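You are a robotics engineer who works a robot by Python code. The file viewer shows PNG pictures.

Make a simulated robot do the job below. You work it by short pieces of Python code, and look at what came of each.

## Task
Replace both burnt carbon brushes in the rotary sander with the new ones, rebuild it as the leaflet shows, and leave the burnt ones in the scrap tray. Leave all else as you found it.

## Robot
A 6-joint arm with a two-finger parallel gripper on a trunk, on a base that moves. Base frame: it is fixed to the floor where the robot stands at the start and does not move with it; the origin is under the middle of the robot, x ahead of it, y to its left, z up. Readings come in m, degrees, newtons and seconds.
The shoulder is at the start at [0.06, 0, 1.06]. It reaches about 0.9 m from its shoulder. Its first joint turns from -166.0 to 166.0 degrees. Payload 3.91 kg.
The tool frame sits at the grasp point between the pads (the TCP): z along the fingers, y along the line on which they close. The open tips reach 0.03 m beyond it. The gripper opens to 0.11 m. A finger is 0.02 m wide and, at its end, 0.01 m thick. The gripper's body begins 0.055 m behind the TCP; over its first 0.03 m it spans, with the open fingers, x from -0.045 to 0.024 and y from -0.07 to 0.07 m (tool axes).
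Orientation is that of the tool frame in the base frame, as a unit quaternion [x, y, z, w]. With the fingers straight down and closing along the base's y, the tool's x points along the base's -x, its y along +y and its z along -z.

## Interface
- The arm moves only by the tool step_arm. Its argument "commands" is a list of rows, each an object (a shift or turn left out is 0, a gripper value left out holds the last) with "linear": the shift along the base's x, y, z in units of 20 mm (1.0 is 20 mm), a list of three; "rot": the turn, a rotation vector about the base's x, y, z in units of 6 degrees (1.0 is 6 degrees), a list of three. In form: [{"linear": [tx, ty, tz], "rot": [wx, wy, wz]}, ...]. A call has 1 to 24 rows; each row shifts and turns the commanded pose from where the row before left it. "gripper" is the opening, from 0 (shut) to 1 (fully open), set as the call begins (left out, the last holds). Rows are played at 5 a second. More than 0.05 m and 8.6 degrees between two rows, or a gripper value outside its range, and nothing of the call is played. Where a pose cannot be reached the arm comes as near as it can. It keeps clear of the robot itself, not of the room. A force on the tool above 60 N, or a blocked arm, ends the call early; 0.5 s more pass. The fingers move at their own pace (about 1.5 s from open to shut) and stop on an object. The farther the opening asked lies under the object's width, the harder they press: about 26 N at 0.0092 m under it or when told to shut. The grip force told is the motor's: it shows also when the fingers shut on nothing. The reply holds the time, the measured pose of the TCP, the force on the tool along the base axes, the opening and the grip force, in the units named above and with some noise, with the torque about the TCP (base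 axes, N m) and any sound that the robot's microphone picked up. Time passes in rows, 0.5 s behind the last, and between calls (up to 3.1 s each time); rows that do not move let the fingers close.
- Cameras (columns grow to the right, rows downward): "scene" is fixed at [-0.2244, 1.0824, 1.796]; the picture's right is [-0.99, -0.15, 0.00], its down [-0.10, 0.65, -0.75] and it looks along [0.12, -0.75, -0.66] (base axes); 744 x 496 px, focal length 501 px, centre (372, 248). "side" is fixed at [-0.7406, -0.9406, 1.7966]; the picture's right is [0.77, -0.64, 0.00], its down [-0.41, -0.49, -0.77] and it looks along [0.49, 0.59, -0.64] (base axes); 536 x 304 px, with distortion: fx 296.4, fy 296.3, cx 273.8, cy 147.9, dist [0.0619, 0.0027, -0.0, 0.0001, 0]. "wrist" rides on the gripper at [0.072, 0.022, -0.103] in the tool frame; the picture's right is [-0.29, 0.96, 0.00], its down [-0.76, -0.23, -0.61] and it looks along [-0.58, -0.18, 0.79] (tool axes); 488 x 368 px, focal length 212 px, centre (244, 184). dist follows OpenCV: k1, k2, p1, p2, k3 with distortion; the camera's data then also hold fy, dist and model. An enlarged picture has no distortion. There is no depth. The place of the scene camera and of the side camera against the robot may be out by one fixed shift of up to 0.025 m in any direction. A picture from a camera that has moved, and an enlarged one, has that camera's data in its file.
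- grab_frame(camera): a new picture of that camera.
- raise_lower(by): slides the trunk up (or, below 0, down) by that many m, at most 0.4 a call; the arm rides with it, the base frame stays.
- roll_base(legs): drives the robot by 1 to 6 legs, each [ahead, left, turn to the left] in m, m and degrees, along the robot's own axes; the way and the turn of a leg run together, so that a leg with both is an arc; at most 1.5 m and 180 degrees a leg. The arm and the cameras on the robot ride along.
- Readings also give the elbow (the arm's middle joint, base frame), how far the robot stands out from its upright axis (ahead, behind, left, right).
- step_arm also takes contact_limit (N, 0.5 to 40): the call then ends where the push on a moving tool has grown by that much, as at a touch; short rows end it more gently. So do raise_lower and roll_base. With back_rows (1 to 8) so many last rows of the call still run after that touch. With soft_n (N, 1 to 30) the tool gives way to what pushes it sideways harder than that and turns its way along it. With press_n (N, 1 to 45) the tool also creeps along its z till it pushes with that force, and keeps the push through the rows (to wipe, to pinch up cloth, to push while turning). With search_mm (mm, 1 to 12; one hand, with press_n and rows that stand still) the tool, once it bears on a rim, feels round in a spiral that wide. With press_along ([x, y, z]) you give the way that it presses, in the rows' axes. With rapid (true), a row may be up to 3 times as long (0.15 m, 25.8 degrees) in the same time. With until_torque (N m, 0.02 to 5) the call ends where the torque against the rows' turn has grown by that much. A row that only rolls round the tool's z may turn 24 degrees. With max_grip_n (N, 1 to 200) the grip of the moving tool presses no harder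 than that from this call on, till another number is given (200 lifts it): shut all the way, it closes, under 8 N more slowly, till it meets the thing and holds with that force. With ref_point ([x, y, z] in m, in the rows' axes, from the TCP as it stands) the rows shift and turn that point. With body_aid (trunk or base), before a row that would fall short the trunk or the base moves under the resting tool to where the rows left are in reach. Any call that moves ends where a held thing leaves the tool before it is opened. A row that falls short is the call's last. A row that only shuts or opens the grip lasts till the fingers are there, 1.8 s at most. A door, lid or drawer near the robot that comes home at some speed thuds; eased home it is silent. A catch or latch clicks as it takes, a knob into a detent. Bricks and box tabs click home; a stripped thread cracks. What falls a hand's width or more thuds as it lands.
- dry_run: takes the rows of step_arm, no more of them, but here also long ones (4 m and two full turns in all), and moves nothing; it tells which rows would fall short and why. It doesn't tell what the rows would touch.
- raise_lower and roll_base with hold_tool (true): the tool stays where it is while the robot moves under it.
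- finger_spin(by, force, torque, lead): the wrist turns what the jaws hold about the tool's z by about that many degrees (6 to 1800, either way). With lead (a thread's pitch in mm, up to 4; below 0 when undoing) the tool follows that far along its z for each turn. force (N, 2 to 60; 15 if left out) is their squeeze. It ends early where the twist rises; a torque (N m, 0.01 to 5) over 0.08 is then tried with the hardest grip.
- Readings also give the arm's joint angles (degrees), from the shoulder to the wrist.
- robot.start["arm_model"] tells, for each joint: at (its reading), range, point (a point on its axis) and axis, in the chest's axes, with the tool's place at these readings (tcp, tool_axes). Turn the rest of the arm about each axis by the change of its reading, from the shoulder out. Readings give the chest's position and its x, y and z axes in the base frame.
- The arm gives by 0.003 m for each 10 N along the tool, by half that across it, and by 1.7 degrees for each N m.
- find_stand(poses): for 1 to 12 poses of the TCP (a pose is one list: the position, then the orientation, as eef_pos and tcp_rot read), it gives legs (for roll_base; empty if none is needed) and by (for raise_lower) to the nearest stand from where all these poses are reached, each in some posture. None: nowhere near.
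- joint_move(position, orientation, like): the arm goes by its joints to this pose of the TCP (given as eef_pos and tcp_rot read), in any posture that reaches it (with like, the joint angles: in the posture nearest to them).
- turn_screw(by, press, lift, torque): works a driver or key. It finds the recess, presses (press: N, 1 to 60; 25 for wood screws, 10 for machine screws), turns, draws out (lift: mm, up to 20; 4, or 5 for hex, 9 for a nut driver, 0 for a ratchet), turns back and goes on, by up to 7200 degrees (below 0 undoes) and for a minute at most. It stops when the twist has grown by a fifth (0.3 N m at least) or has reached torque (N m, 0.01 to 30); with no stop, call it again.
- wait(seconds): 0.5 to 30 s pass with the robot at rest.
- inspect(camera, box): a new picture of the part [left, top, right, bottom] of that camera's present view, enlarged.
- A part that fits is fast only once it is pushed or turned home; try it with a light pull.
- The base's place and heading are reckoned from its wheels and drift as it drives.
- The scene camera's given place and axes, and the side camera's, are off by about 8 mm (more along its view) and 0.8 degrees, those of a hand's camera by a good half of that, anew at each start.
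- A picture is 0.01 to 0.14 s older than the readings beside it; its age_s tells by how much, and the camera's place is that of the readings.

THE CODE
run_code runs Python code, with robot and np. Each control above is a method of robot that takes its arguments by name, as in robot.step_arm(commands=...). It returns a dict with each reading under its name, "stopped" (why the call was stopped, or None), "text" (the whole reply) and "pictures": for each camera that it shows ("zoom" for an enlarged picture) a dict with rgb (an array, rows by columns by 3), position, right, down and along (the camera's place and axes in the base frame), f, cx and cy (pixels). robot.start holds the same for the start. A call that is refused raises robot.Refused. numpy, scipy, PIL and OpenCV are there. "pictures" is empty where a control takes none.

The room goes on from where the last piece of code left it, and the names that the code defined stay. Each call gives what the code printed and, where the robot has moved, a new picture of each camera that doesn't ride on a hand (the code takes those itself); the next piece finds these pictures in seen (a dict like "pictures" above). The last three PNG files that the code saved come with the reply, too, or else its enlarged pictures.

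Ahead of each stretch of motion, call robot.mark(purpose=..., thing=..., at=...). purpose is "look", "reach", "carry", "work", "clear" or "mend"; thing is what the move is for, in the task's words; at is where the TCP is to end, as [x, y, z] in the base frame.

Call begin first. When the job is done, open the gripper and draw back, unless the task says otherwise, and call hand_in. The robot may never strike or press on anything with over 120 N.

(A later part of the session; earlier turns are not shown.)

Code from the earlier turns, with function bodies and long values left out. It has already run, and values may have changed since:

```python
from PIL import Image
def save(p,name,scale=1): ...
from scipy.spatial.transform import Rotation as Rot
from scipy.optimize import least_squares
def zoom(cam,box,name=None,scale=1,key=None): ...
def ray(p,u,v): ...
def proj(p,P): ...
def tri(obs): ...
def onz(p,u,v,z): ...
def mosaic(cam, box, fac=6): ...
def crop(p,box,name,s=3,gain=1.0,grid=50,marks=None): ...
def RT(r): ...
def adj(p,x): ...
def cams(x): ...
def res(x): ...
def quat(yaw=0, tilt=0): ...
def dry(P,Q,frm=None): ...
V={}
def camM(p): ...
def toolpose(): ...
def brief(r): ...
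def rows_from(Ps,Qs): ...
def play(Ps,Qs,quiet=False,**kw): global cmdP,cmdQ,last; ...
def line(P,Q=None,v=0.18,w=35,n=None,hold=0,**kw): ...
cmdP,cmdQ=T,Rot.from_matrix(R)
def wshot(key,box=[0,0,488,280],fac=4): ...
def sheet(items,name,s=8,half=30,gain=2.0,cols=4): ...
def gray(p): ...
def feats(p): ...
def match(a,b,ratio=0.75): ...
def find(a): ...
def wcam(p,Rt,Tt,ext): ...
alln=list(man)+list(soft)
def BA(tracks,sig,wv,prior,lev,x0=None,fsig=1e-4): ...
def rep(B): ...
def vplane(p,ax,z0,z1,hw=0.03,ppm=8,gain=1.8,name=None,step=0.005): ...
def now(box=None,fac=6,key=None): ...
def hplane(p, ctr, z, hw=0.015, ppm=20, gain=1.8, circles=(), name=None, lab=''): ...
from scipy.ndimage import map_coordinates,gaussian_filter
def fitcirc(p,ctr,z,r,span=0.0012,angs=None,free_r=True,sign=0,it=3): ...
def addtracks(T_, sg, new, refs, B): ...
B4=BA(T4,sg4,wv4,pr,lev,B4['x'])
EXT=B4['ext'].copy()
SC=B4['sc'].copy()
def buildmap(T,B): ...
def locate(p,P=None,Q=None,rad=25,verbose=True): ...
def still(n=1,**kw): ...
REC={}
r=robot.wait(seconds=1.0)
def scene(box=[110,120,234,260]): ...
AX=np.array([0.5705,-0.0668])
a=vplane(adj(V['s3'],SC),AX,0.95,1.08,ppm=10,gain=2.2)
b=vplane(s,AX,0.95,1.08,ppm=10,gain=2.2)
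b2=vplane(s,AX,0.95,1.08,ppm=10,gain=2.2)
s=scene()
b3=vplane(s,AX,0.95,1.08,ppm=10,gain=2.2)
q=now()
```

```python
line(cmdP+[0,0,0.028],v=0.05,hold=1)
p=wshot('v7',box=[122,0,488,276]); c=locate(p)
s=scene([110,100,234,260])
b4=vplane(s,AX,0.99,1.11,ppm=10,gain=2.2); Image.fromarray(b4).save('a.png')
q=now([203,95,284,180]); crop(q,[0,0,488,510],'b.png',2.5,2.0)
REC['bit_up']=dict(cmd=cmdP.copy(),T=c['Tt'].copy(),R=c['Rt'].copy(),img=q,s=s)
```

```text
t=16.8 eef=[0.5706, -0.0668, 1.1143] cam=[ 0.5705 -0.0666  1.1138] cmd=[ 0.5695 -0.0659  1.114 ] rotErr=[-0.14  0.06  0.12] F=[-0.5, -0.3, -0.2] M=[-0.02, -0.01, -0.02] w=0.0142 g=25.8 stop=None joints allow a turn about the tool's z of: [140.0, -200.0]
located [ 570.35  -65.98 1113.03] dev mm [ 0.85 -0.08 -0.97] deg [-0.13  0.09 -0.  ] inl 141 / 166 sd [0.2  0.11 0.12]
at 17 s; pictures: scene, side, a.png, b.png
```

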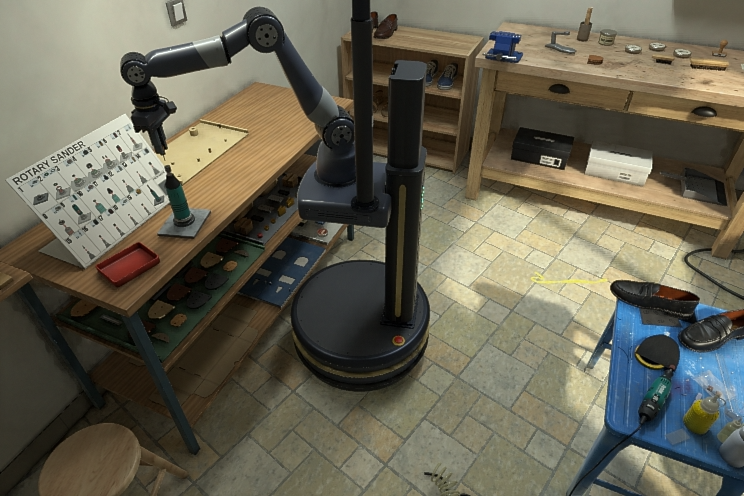

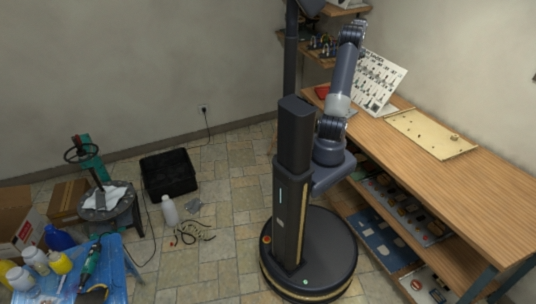

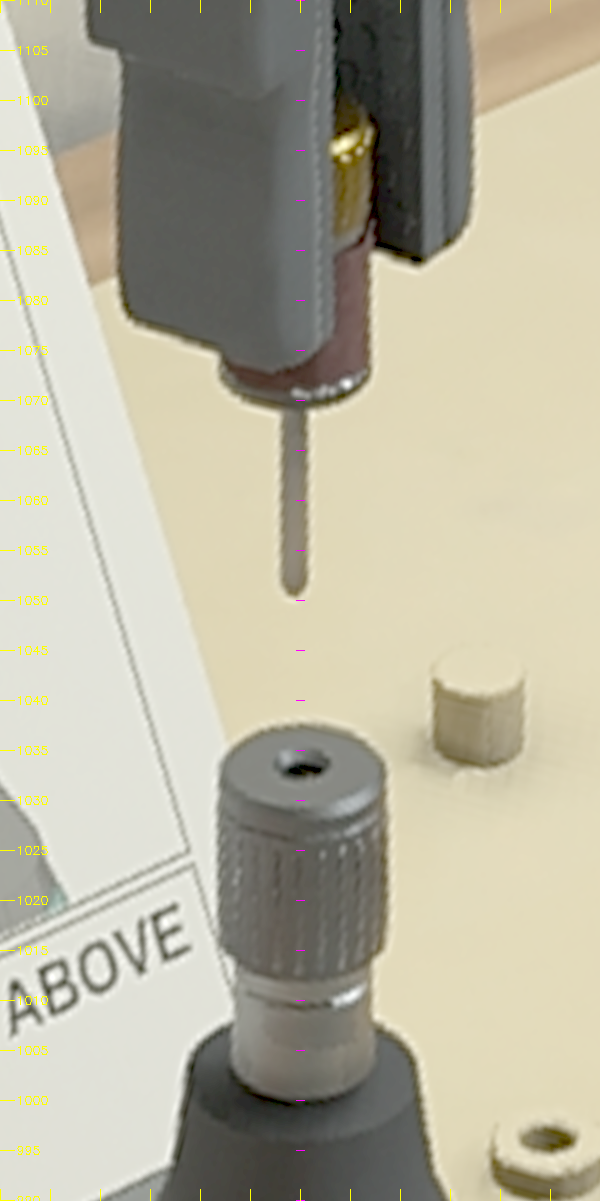

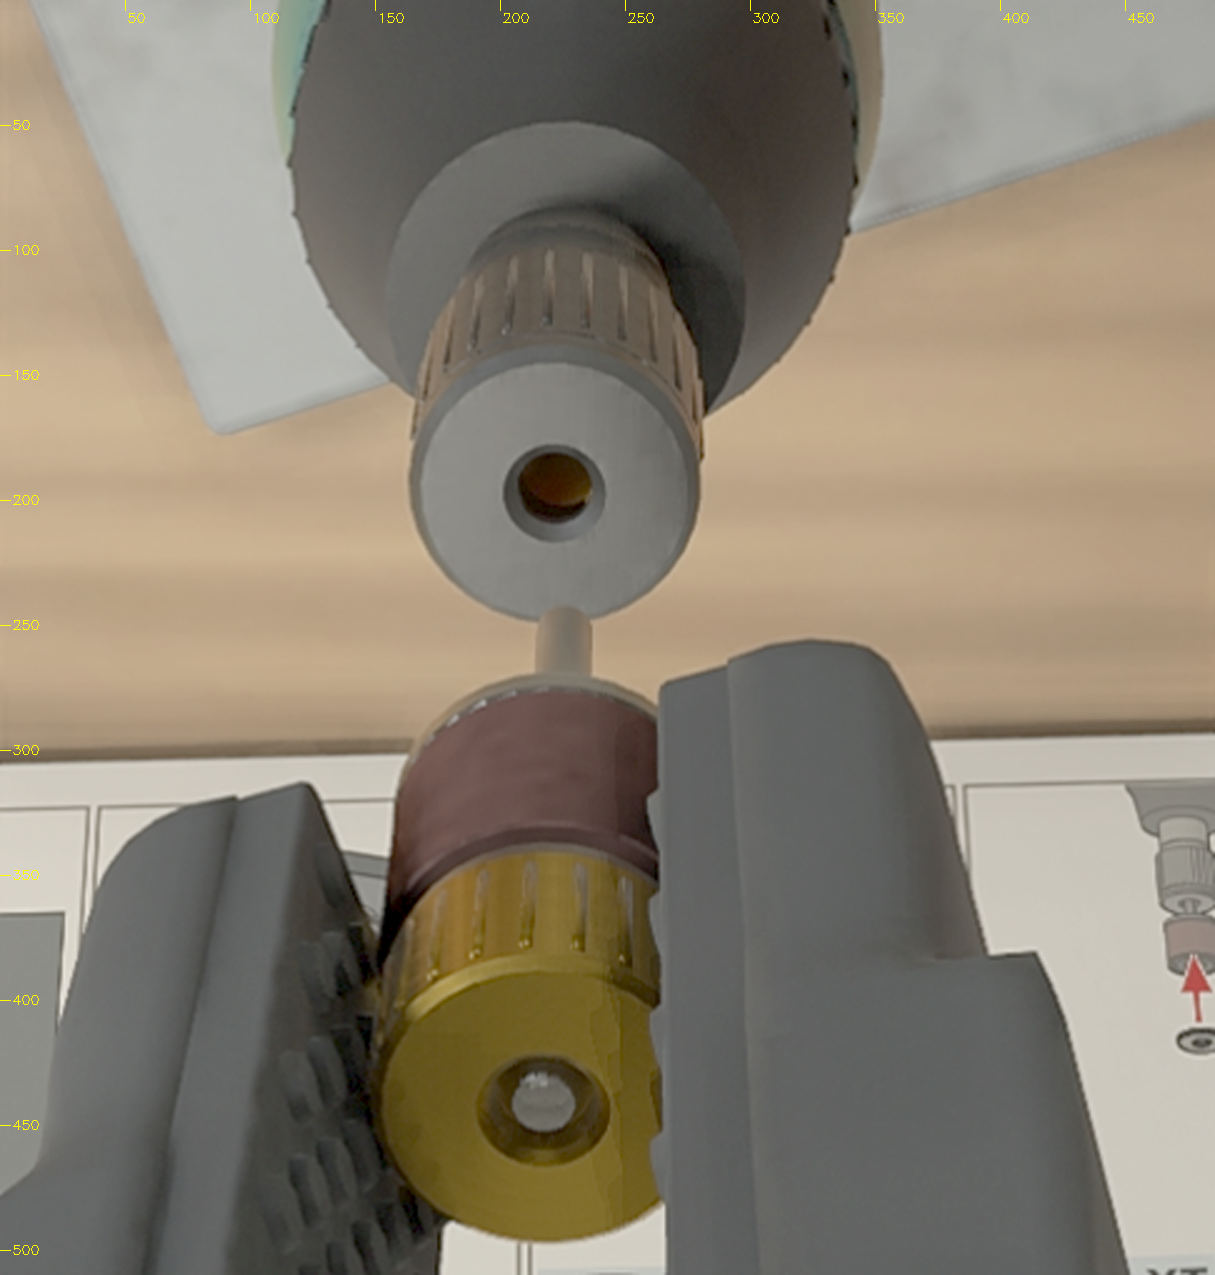

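```python
def repose(q,c):
    r=wcam(q,c['Rt'],c['Tt'],EXT); r['Rt'],r['Tt']=c['Rt'],c['Tt']; return r
qq=repose(q,c)
tipw=onz(qq,226,251,1.0512); topw=onz(qq,217.5,444,1.0668+0.031)
print('tip',c['Rt'].T@(tipw-c['Tt']),'top',c['Rt'].T@(topw-c['Tt']))
def path(W,Q=None,v=0.2,acc=0.45,rad=0.03,hold=1,vend=None,qspan=(0.0,1.0),w=45,**kw):
    # flowing path through waypoints with rounded corners
    Q=Q if Q is not None else cmdQ
    W=[cmdP.copy()]+[np.array(x,float) for x in W]
    W=[x for i,x in enumerate(W) if i==0 or np.linalg.norm(x-W[i-1])>1e-6]
    pts=[W[0]]
    for i in range(1,len(W)-1):
        a,b=W[i]-W[i-1],W[i+1]-W[i]; la,lb=np.linalg.norm(a),np.linalg.norm(b)
        rr=rad[i-1] if hasattr(rad,'__len__') else rad
        ra=min(rr,la*(0.5 if i>1 else 0.98)); rb=min(max(rr,2*ra),lb*(0.5 if i<len(W)-2 else 0.98)) if i==1 and len(W)>3 else min(rr,lb*(0.5 if i<len(W)-2 else 0.98))
        p0,p2=W[i]-a/la*ra,W[i]+b/lb*rb
        for t in np.linspace(0,1,25): pts.append((1-t)**2*p0+2*t*(1-t)*W[i]+t*t*p2)
    pts.append(W[-1]); pts=np.array(pts)
    s=np.r_[0,np.cumsum(np.linalg.norm(np.diff(pts,axis=0),axis=1))]; Lh=s[-1]
    ss=np.linspace(0,Lh,600); P=np.stack([np.interp(ss,s,pts[:,k]) for k in range(3)],1); ds=ss[1]
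    d1=np.gradient(P,ds,axis=0); kap=np.linalg.norm(np.gradient(gaussian_filter(d1,(4,0),mode='nearest'),ds,axis=0),axis=1)
    rv=(Q*cmdQ.inv()).as_rotvec(); ang=np.degrees(np.linalg.norm(rv))
    fr=np.clip((ss/Lh-qspan[0])/(qspan[1]-qspan[0]),0,1); fr=3*fr**2-2*fr**3
    vm=np.minimum(v,np.sqrt(acc*0.6/np.maximum(kap,1e-6))); vm=np.minimum(vm,min(w,40)/np.maximum(np.abs(np.gradient(fr,ds))*ang,1e-6)); vm[0]=vm[-1]=0.004
    for i in range(1,600): vm[i]=min(vm[i],np.sqrt(vm[i-1]**2+2*acc*ds))
    for i in range(598,-1,-1): vm[i]=min(vm[i],np.sqrt(vm[i+1]**2+2*acc*0.4*ds))
    t=np.r_[0,np.cumsum(2*ds/(vm[1:]+vm[:-1]))]; n=int(np.ceil(t[-1]*5)); tt=np.arange(1,n+1)/n*t[-1]
    Ps=[np.array([np.interp(x,t,P[:,k]) for k in range(3)]) for x in tt]; Qs=[Rot.from_rotvec(rv*np.interp(x,t,fr))*cmdQ for x in tt]
    Ps[-1]=W[-1]; Qs[-1]=Q
    if kw.pop('plan',False): return Ps,Qs
    print('rows',n+hold)
    return play(Ps+[W[-1]]*hold,Qs+[Q]*hold,**kw)
MH=B4['X'][alln.index('mh')].copy()
robot.mark(purpose='carry',thing='sanding drum on its mandrel, to the narrow socket on the mat',at=[MH[0],MH[1],0.888])
path([[0.60,-0.20,1.10],[MH[0]-0.0007,MH[1],0.99],[MH[0]-0.0007,MH[1],0.909]],rad=0.06,hold=2)
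p=wshot('v8'); save(p,'a.png'); c=locate(p)
q=now([203,95,284,180],key='q8'); crop(q,[0,0,488,510],'b.png',2.5,2.0)
s=scene([140,90,264,190]); V['s8']=s; vplane(s,MH[:2],0.82,0.90,ppm=12,name='c.png');
```

```text
tip [-0.0005 -0.0001  0.0618] top [-0.0006 -0.0001  0.0152]
rows 18
t=21.1 eef=[0.6834, -0.4303, 0.9086] cam=[ 0.6824 -0.4307  0.9092] cmd=[ 0.682  -0.4291  0.909 ] rotErr=[-0.22  0.01 -0.05] F=[1.0, 0.2, -0.2] M=[0.03, 0.03, 0.02] w=0.0142 g=26.7 stop=None mean force: [0.03, -0.07, -0.27] | joints allow a turn about the tool's z of: [180.0, -160.0]
located [ 681.83 -430.23  911.59] dev mm [-0.13 -1.17  2.59] deg [0.28 0.09 0.39] inl 2 / 6 sd [0.36 0.2  0.65]
at 21 s; pictures: scene, side, a.png, b.png, c.png
```

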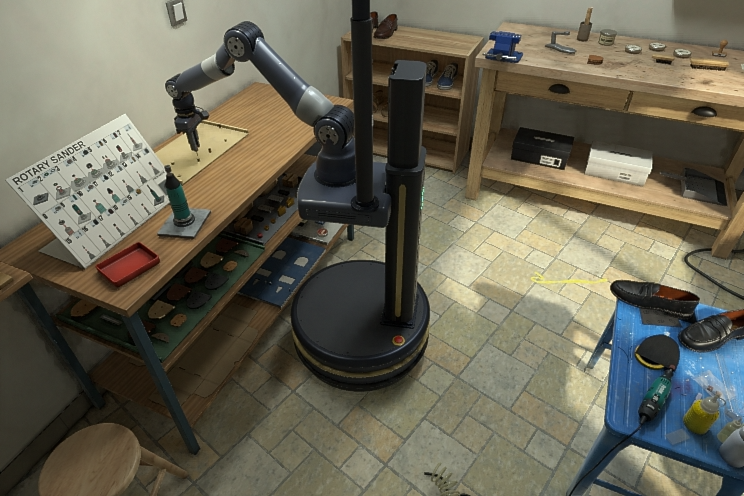

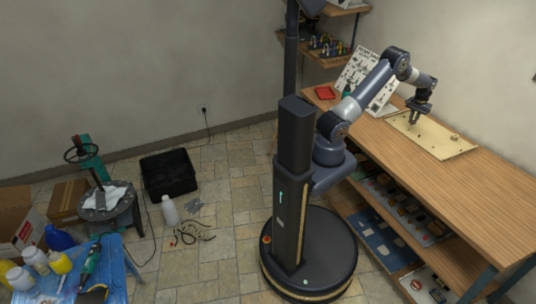

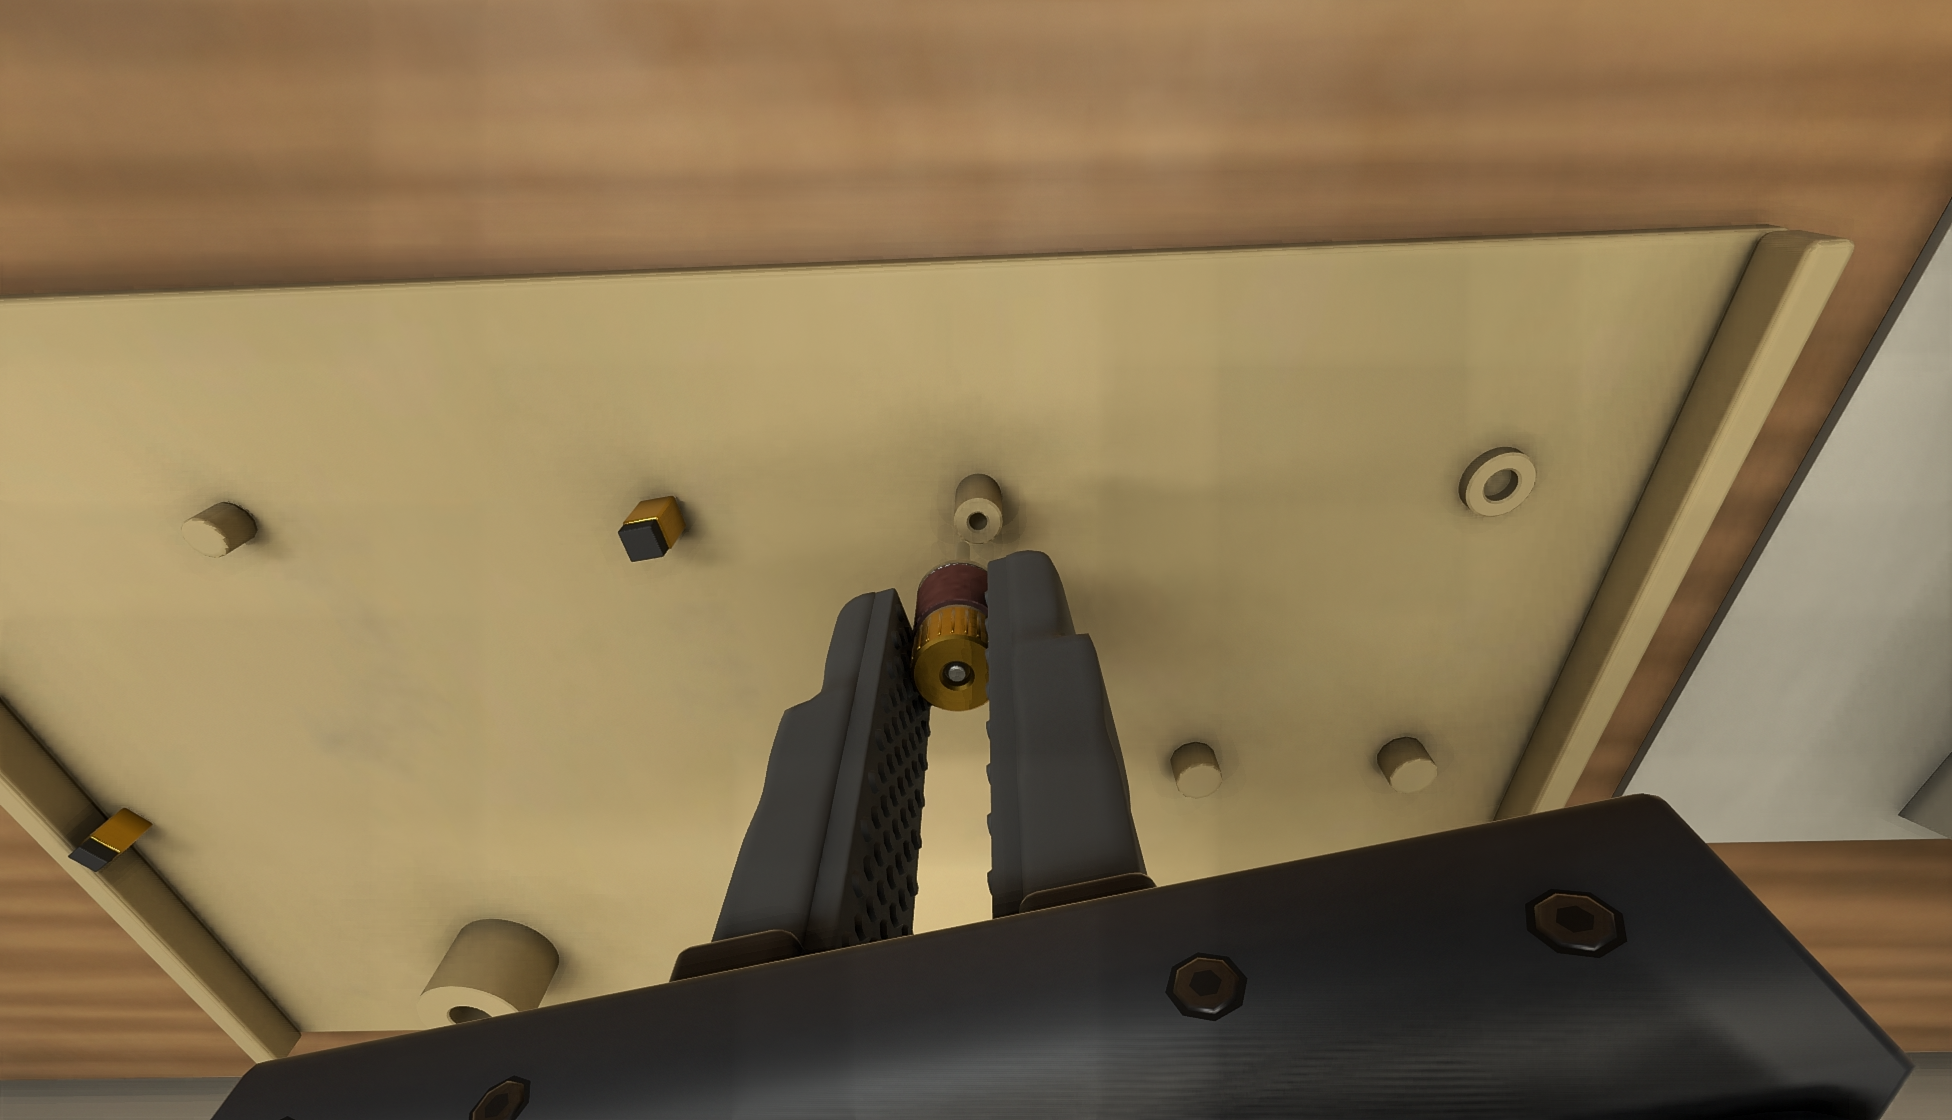

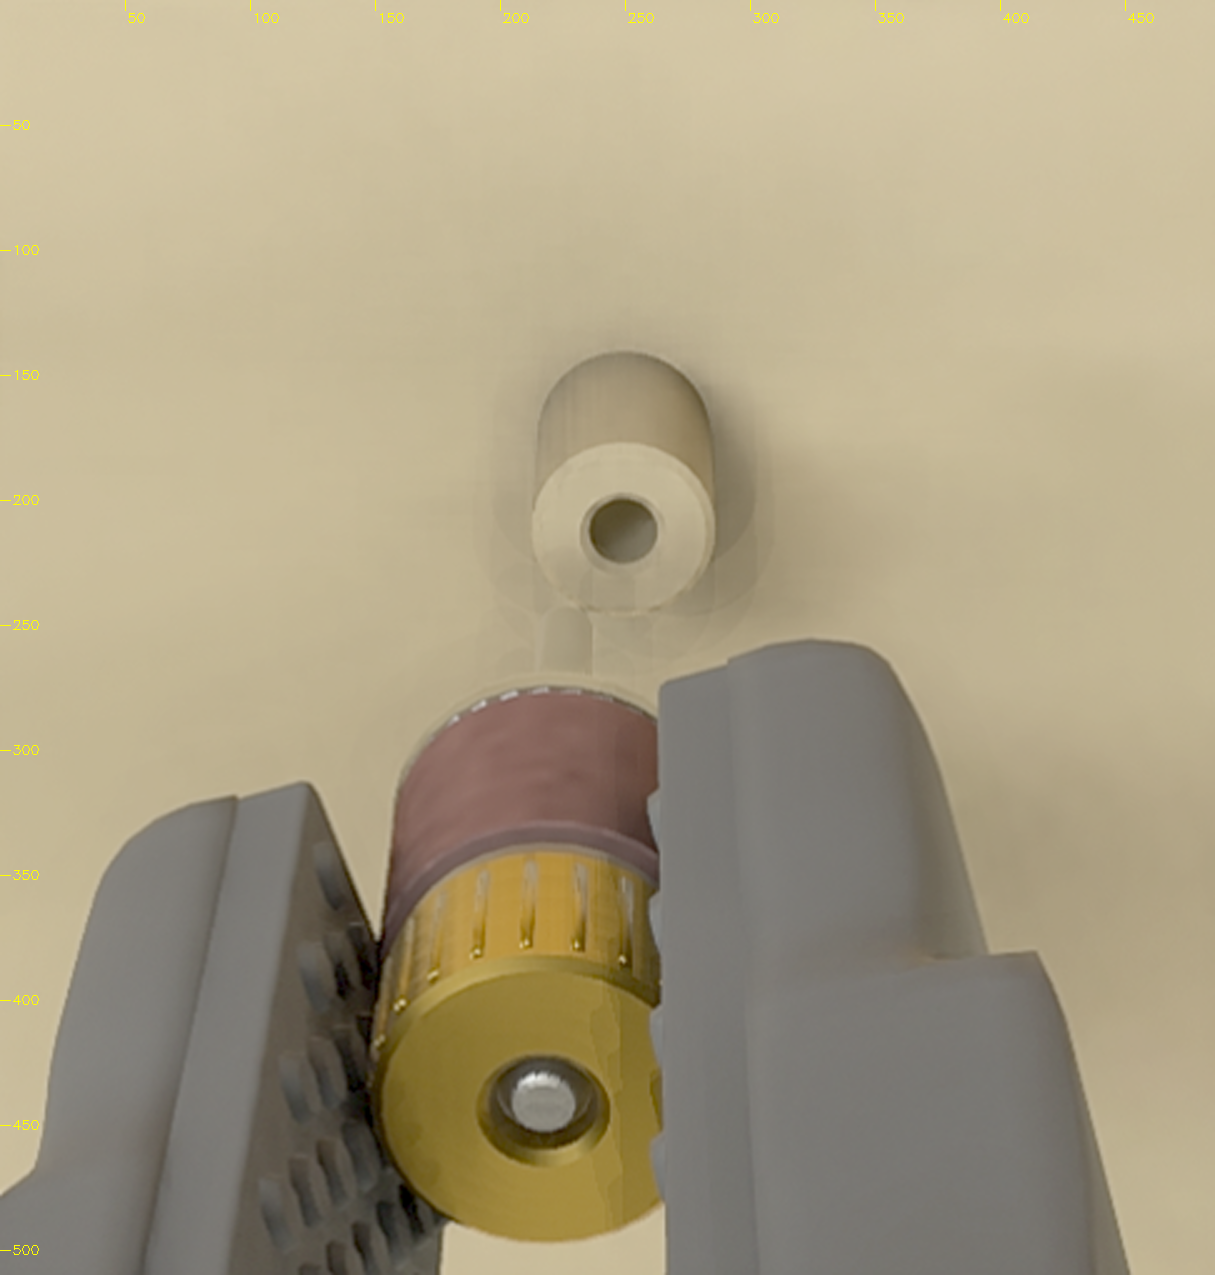

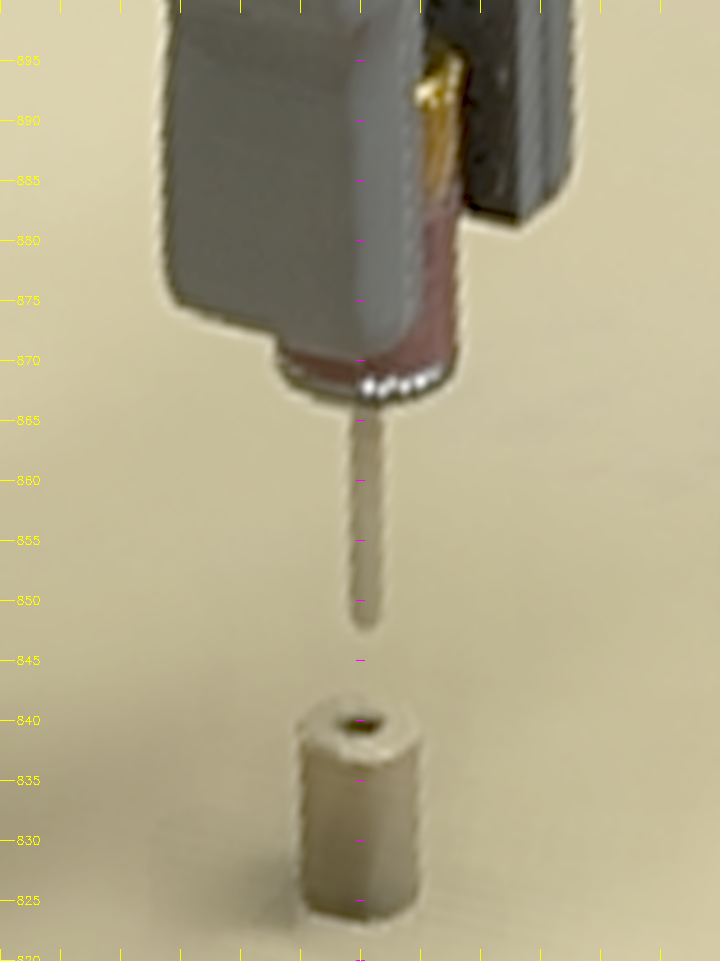

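```python
def Rnow():
    # orientation from the camera's reading, with its small constant bias taken out
    return Rot.from_rotvec(np.radians([0.05,-0.02,-0.02])).as_matrix()@toolpose()[0]
def vp_pix(s,ax,u,z):
    d=np.r_[np.array(ax)-s['position'][:2],0]; d/=np.linalg.norm(d); e=np.cross(d,[0,0,1])
    return proj(s,np.r_[ax,z]+u*e)
def solveT(q,wobs,s=None,sobs=(),R=None,sz=0.001,T0=None):
    # wobs: [(world point, pixel)], sobs: [(tool point, scene pixel)]
    R=Rnow() if R is None else R; T0=cmdP if T0 is None else T0
    def f(x):
        Rt=Rot.from_rotvec(x[3:]).as_matrix()@R; c=wcam(q,Rt,T0+x[:3],EXT); r=[x[:2]/0.003,x[2:3]/sz,x[3:]/0.0012]
        for X,uv,*sg in wobs: r.append((proj(c,X)-uv)/(sg[0] if sg else 0.7))
        for X,uv in sobs: r.append((proj(s,T0+x[:3]+Rt@np.array(X))-uv)/0.4)
        return np.concatenate(r)
    so=least_squares(f,np.zeros(6),x_scale=1e-3); x=so.x
    Rt=Rot.from_rotvec(x[3:]).as_matrix()@R; c=wcam(q,Rt,T0+x[:3],EXT); c['Rt']=Rt; c['Tt']=T0+x[:3]
    print('T',np.round(c['Tt']*1000,2),'dev',np.round((c['Tt']-cmdP)*1000,2),'res',np.round(so.fun,1)); return c
f,e=fitcirc(q,MH[:2]+[0,0.003],MH[2],0.005,span=0.002); print(f,e); hplane(q,f[:2],MH[2],hw=0.01,ppm=25,circles=[f],name='a.png')
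uvh=proj(q,[f[0],f[1],MH[2]]); print(uvh)
TIP=np.array([-0.0005,-0.0001,0.0618])
c=solveT(q,[(MH,uvh)],s,[(TIP,vp_pix(s,MH[:2],0.00055,0.8477))])
print('tip-hole',(c['Tt']+c['Rt']@TIP-MH)*1000)
BX={n:B4['X'][i] for i,n in enumerate(alln)}
sheet([(V['v8'],1500,483),(V['v8'],642,543),(V['v8'],204,537),(V['v8'],85,858),(V['v8'],978,520),(V['v8'],1198,778),(V['v8'],1414,773)],'b.png',s=5,half=35,gain=1.2)
```

```text
[ 0.6814 -0.4255  0.005 ] 0.015475964461401932
[249.3684 212.2889]
T [ 683.88 -432.57  907.45] dev [ 1.92 -3.51 -1.55] res [ 0.6 -1.2 -1.6 -0.  -0.  -0.  -0.   0.3 -0.5 -0.6]
tip-hole [ 1.7291 -3.794   6.2847]
at 21 s; pictures: a.png, b.png
```

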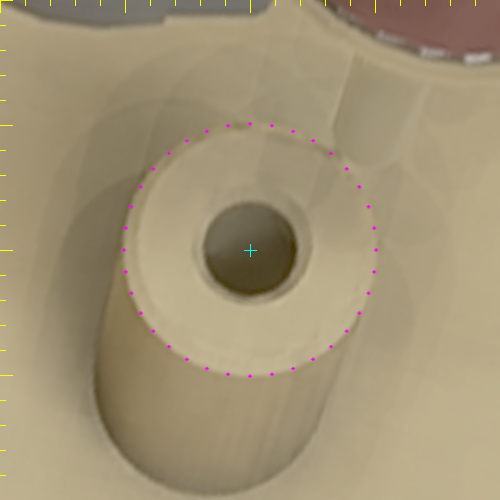

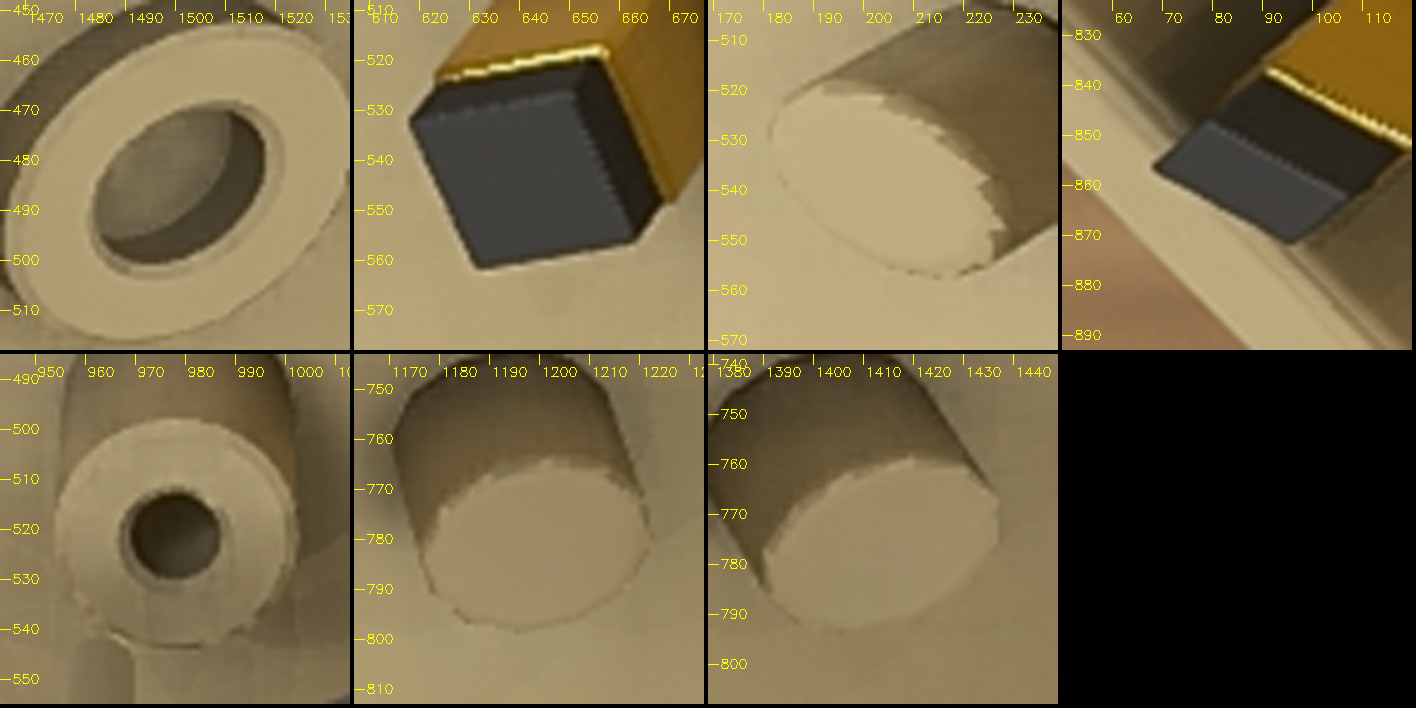

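```python
c2=solveT(V['v8'],[(BX['ring'],(1500.8,485.6)),(BX['b1'],(641,544)),(BX['P3'],(204.7,539)),(BX['b2'],(88,859),2),(MH,(978,521.3),0.3)],sz=0.003)
d=c2['Tt']+c2['Rt']@TIP-MH; print('tip-hole',d*1000)
d1=c['Tt']+c['Rt']@TIP-MH
dd=(d+d1)/2
line(cmdP+[-dd[0],-dd[1],-(dd[2]-0.0022)],n=3,hold=1)
q=now([203,95,284,180],key='q9'); crop(q,[150,150,330,330],'b.png',5,1.5)
s=scene([140,90,264,190]); vplane(s,MH[:2],0.82,0.88,hw=0.02,ppm=16,name='c.png');
f,e=fitcirc(q,[cmdP[0]+0.0007,cmdP[1]],MH[2],0.005,span=0.0015); print(f,e)
uvh=proj(q,[f[0],f[1],MH[2]]); print(uvh)
```

```text
T [ 683.82 -432.52  907.66] dev [ 1.85 -3.46 -1.34] res [ 0.6 -1.2 -0.4  0.9 -0.2  0.4  0.8 -1.   0.8 -0.9  0.3 -0.7  0.1  0.5 -0.8  1. ]
tip-hole [ 1.6784 -3.6779  6.4915]
t=22.0 eef=[0.6819, -0.4278, 0.9054] cam=[ 0.6811 -0.4293  0.904 ] cmd=[ 0.6803 -0.4253  0.9048] rotErr=[-0.14  0.02 -0.04] F=[-1.2, 0.4, 0.2] M=[0.0, 0.0, -0.05] w=0.0142 g=25.6 stop=None joints allow a turn about the tool's z of: [180.0, -160.0]
[ 0.6817 -0.4254  0.0049] 0.08690996277002919
[228.6077 245.698 ]
at 22 s; pictures: scene, side, b.png, c.png
```

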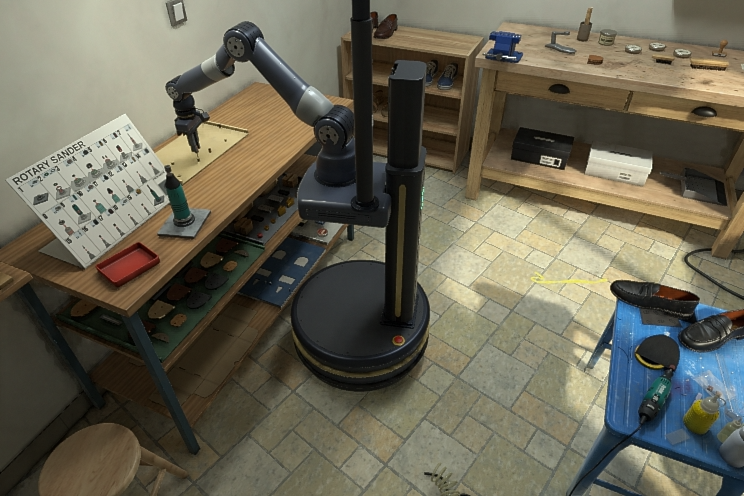

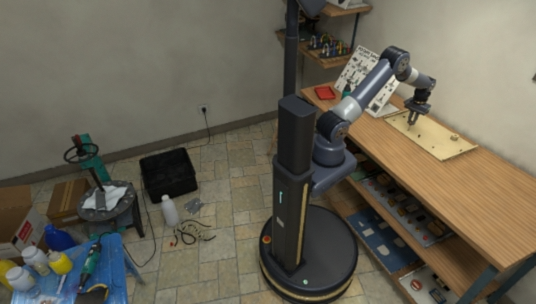

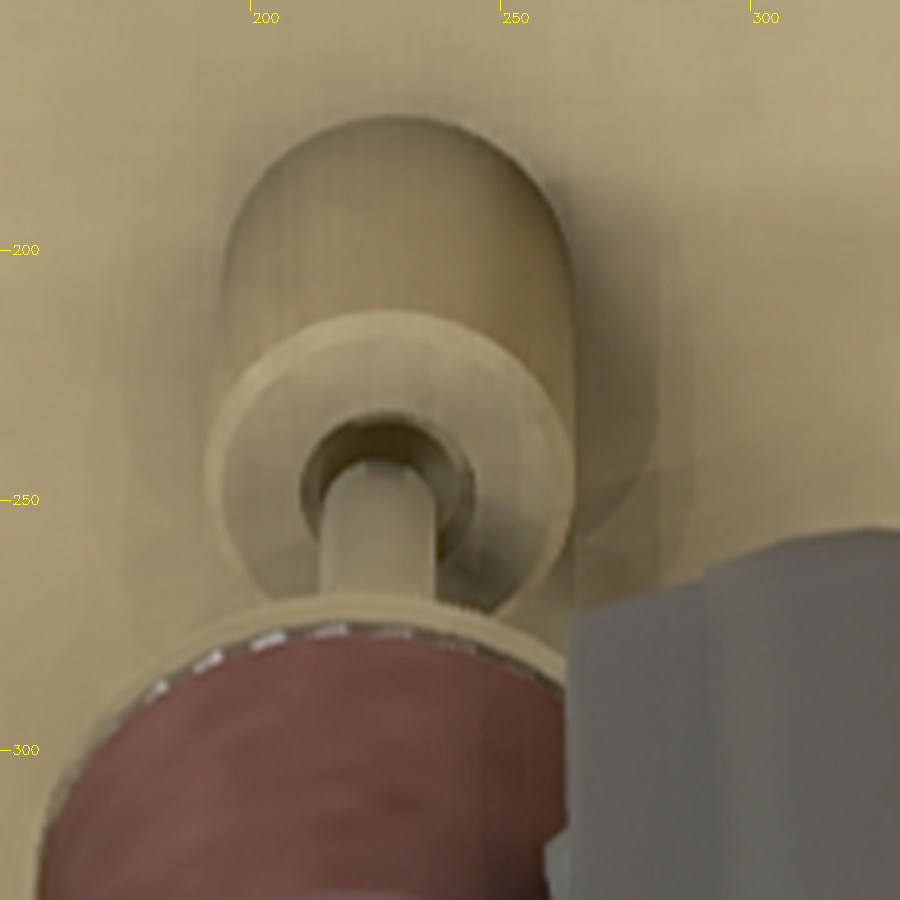

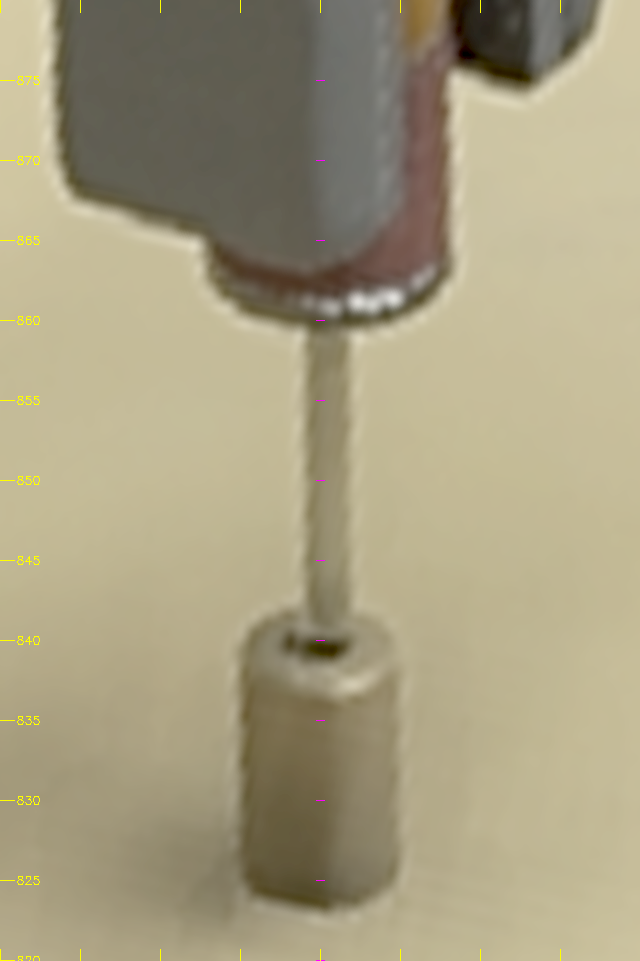

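```python
def down(steps,dxy=(0,0),hold=0,**kw):
    P=cmdP.copy(); P[:2]+=dxy; Ps=[]
    for d in steps: P=P+[0,0,-d/1000]; Ps.append(P)
    Ps+=[P]*hold
    return play(Ps,[cmdQ]*len(Ps),**kw)
r=down([1,3,4,3,2,1.2,1,0.8,0.7],dxy=(0.0005,0.0001),contact_limit=2.5)
print(r['text'])
q=now([203,95,284,180],key='q10'); crop(q,[100,150,380,510],'b.png',3,1.5)
s=scene([140,90,264,190]); vplane(s,MH[:2],0.82,0.88,hw=0.02,ppm=16,name='c.png');
```

```text
t=24.1 eef=[0.6817, -0.4258, 0.8896] cam=[ 0.6796 -0.428   0.8888] cmd=[ 0.6808 -0.4252  0.8881] rotErr=[-0.18  0.13 -0.03] F=[0.6, -0.9, 1.1] M=[-0.06, -0.02, -0.03] w=0.0142 g=26.2 stop=None joints allow a turn about the tool's z of: [180.0, -160.0]
time: 24.1
eef_pos: [0.6817, -0.4258, 0.8896]
tcp_rot: [-0.001, 1.0, -0.001, -0.001]
ft_force: [0.6, -0.9, 1.1]
ft_torque: [-0.06, -0.02, -0.03]
width: 0.0142
grasp_force: 26.2
joint angles: [9.2, 56.4, 0.0, 62.9, -0.1, 60.6, -10.1]
elbow: [0.41, -0.3775, 1.2871]
joints allow a turn about the tool's z of: [180.0, -160.0]
trunk travel left (down, up): [-0.5, 0.09]
robot x, y, heading: [0.0632, -0.3259, -1.0]
stands out: [0.667, 0.296, 0.296, 0.296]
chest position: [0.0653, -0.3246, 1.0595]
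chest axes: [[0.9999, -0.017, -0.0012], [0.017, 0.9999, -0.0001], [0.0012, 0.0001, 1.0]]
at 24 s; pictures: scene, side, b.png, c.png
```

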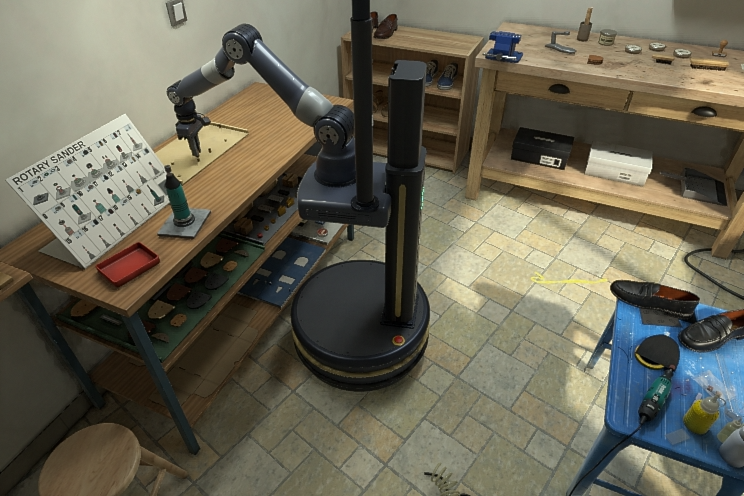

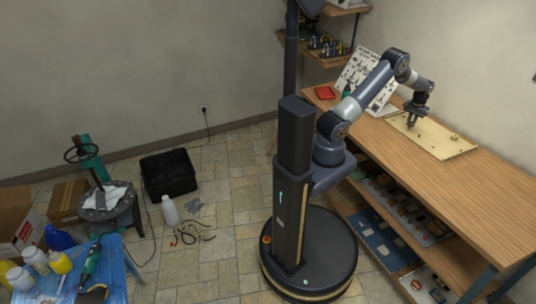

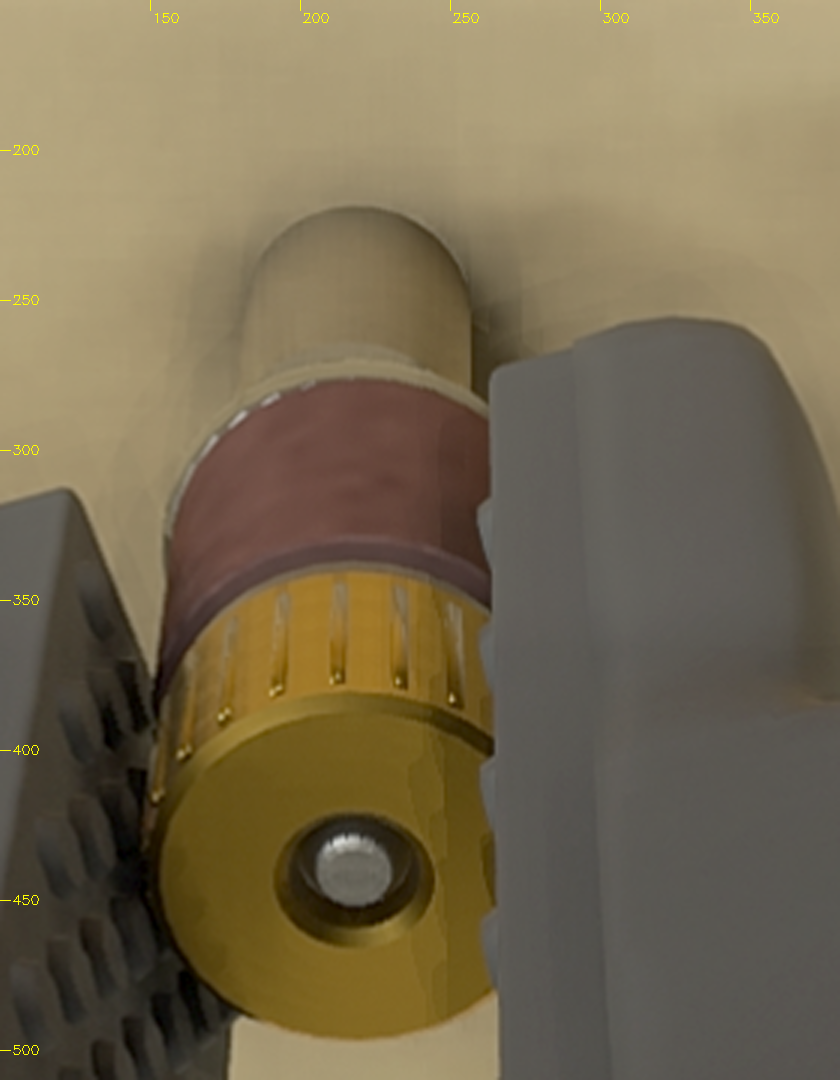

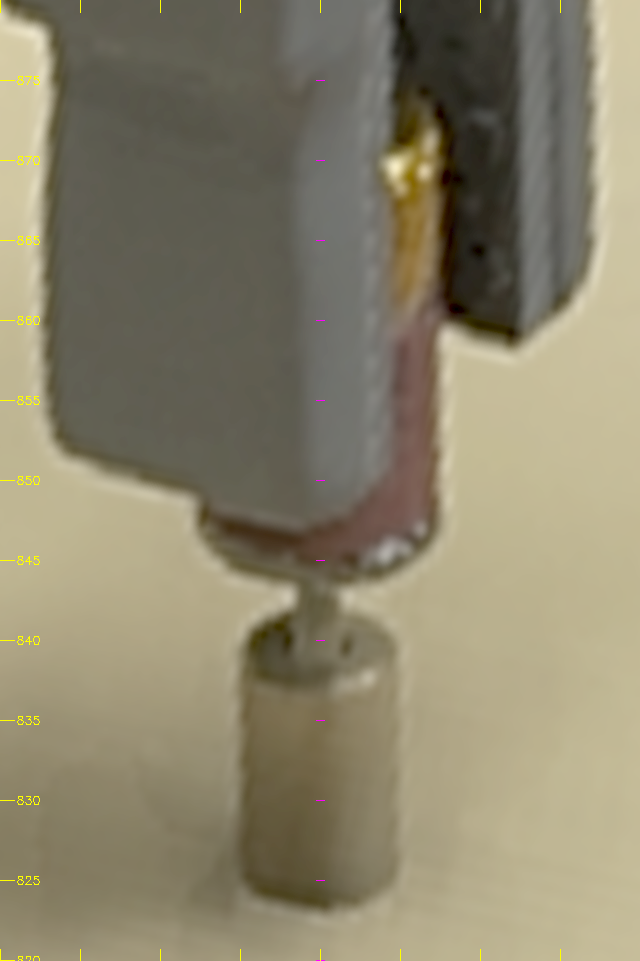

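```python
PARK={}
robot.mark(purpose='clear',thing='sanding drum on its mandrel',at=[float(v) for v in cmdP+[0,0,0.05]])
still(1,gripper=0.26)
q=now([203,95,284,180]); s=scene([140,90,264,190])
PARK['bit']=dict(cmd=cmdP.copy(),Q=cmdQ,img=q,s=s)
crop(q,[100,150,380,510],'a.png',2,1.5)
DEVS=np.array([0.0005,-0.0005,-0.0006])
def sander(z,dx=0,dy=0): return np.r_[AX+[dx,dy],z+0.03]-DEVS   # command for finger tips at height z
G=sander(1.0175)
robot.mark(purpose='reach',thing='collet nut',at=[float(v) for v in G])
path([cmdP+[0,0,0.11],[0.60,-0.17,1.10],G+[0,0,0.052],G],rad=0.04,hold=1)
p=wshot('v11',box=[122,0,488,276]); c=locate(p)
q=repose(now([203,95,284,180]),c)
f,e=fitcirc(q,AX,1.0337,0.003,span=0.0008); print(f*1000,e)
f2,e=fitcirc(q,AX,1.0337,0.0076,span=0.0005); print(f2*1000,e)
hplane(q,c['Tt'],1.0337,circles=[f,f2],name='b.png');
s=scene([140,90,264,190]); vplane(s,MH[:2],0.82,0.88,hw=0.02,ppm=12,name='c.png');
```

```text
t=24.6 eef=[0.681, -0.4255, 0.8884] cam=[ 0.6822 -0.4273  0.8886] cmd=[ 0.6808 -0.4252  0.8881] rotErr=[-0.34  0.05  0.06] F=[0.2, -0.8, 0.3] M=[0.07, 0.03, 0.0] w=0.0283 g=0.0 stop=None mean force: [-0.28, -0.35, 0.44] | joints allow a turn about the tool's z of: [180.0, -160.0]
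rows 20
t=29.5 eef=[0.5705, -0.067, 1.049] cam=[ 0.5692 -0.0689  1.049 ] cmd=[ 0.57   -0.0663  1.0481] rotErr=[-0.02  0.03  0.01] F=[-0.2, -0.2, 0.1] M=[0.02, -0.02, 0.01] w=0.0283 g=0.1 stop=None joints allow a turn about the tool's z of: [140.0, -200.0]
located [ 570.31  -66.57 1047.5 ] dev mm [ 0.31 -0.27 -0.6 ] deg [ 0.06  0.04 -0.  ] inl 67 / 97 sd [0.19 0.13 0.14]
[570.4427 -66.9923   2.9957] 0.01566889288845794
[570.5875 -66.945    7.8633] 0.05027071966005433
at 30 s; pictures: scene, side, a.png, b.png, c.png
```

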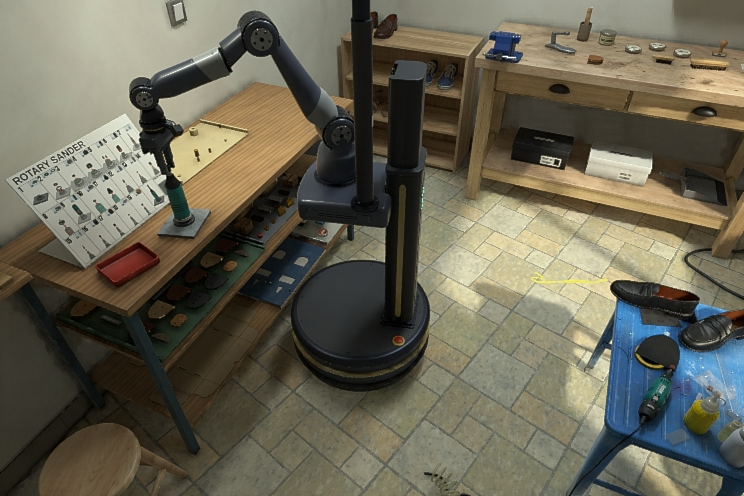

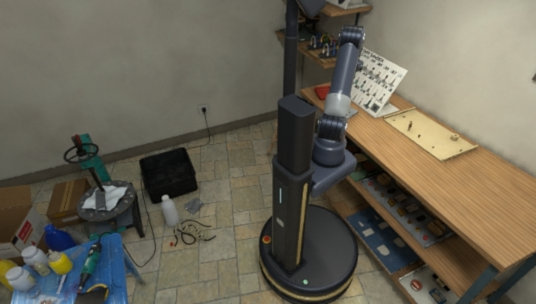

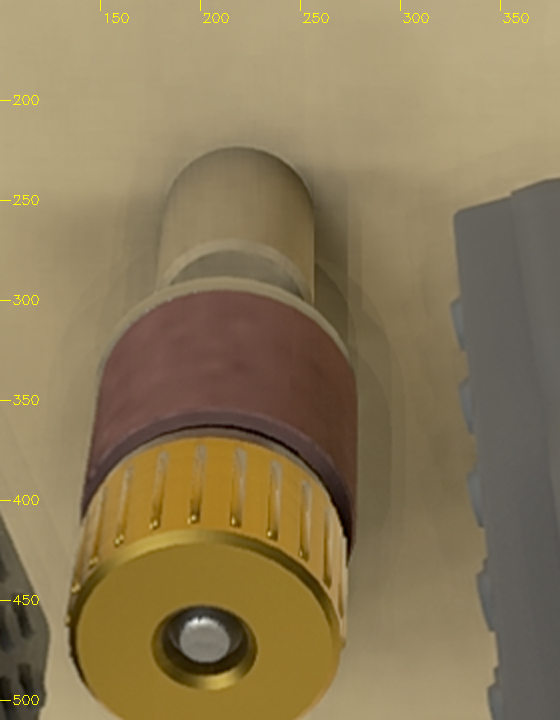

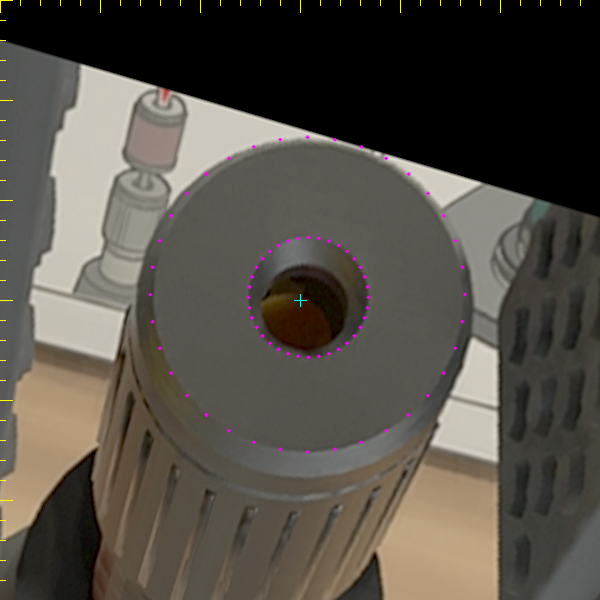

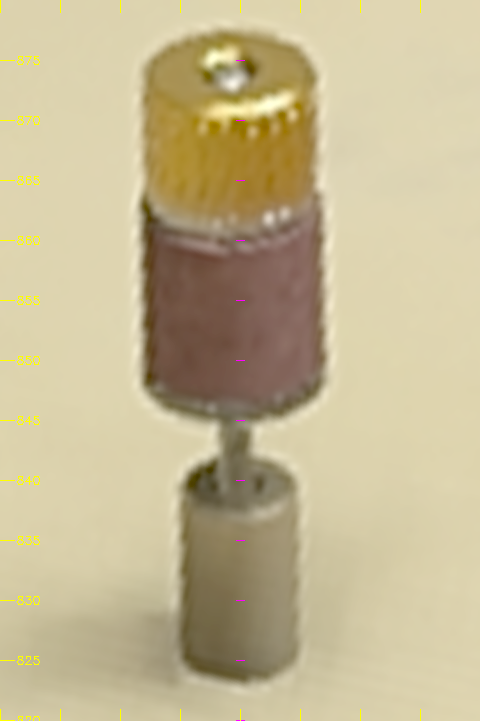

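```python
REC['cnut']=dict(cmd=cmdP.copy(),T=c['Tt'].copy(),R=c['Rt'].copy(),img=q)
line(cmdP+[0,-0.0003,0],n=1,hold=2,gripper=0.0)
q0=now([203,105,284,190])
robot.mark(purpose='work',thing='collet nut (pull off)',at=[float(v) for v in cmdP+[0,0,0.03]])
r=down([-1.5,-1.5,-1.5,-1.5,-1],hold=3,contact_limit=12)
q=now([203,105,284,190]); Image.fromarray(np.hstack([crop(q0,[60,0,420,510],None,2,2),crop(q,[60,0,420,510],None,2,2)])).save('a.png')
s=scene(); vplane(s,AX,0.95,1.06,ppm=10,gain=2.2,name='b.png');
```

```text
t=30.7 eef=[0.5702, -0.0676, 1.0479] cam=[ 0.5704 -0.0676  1.0474] cmd=[ 0.57   -0.0666  1.0481] rotErr=[-0.04  0.19  0.03] F=[0.2, 0.4, -0.1] M=[-0.01, -0.04, -0.01] w=0.016 g=26.2 stop=None mean force: [0.21, 0.07, 0.34] | joints allow a turn about the tool's z of: [140.0, -200.0]
t=32.5 eef=[0.5711, -0.0673, 1.0539] cam=[ 0.5701 -0.0682  1.0538] cmd=[ 0.57   -0.0666  1.0551] rotErr=[-0.03  0.06  0.03] F=[0.7, -0.2, -5.2] M=[0.0, 0.01, -0.01] w=0.016 g=26.0 stop=None mean force: [-0.13, -0.27, -5.47] | joints allow a turn about the tool's z of: [140.0, -200.0]
at 33 s; pictures: scene, side, a.png, b.png
```

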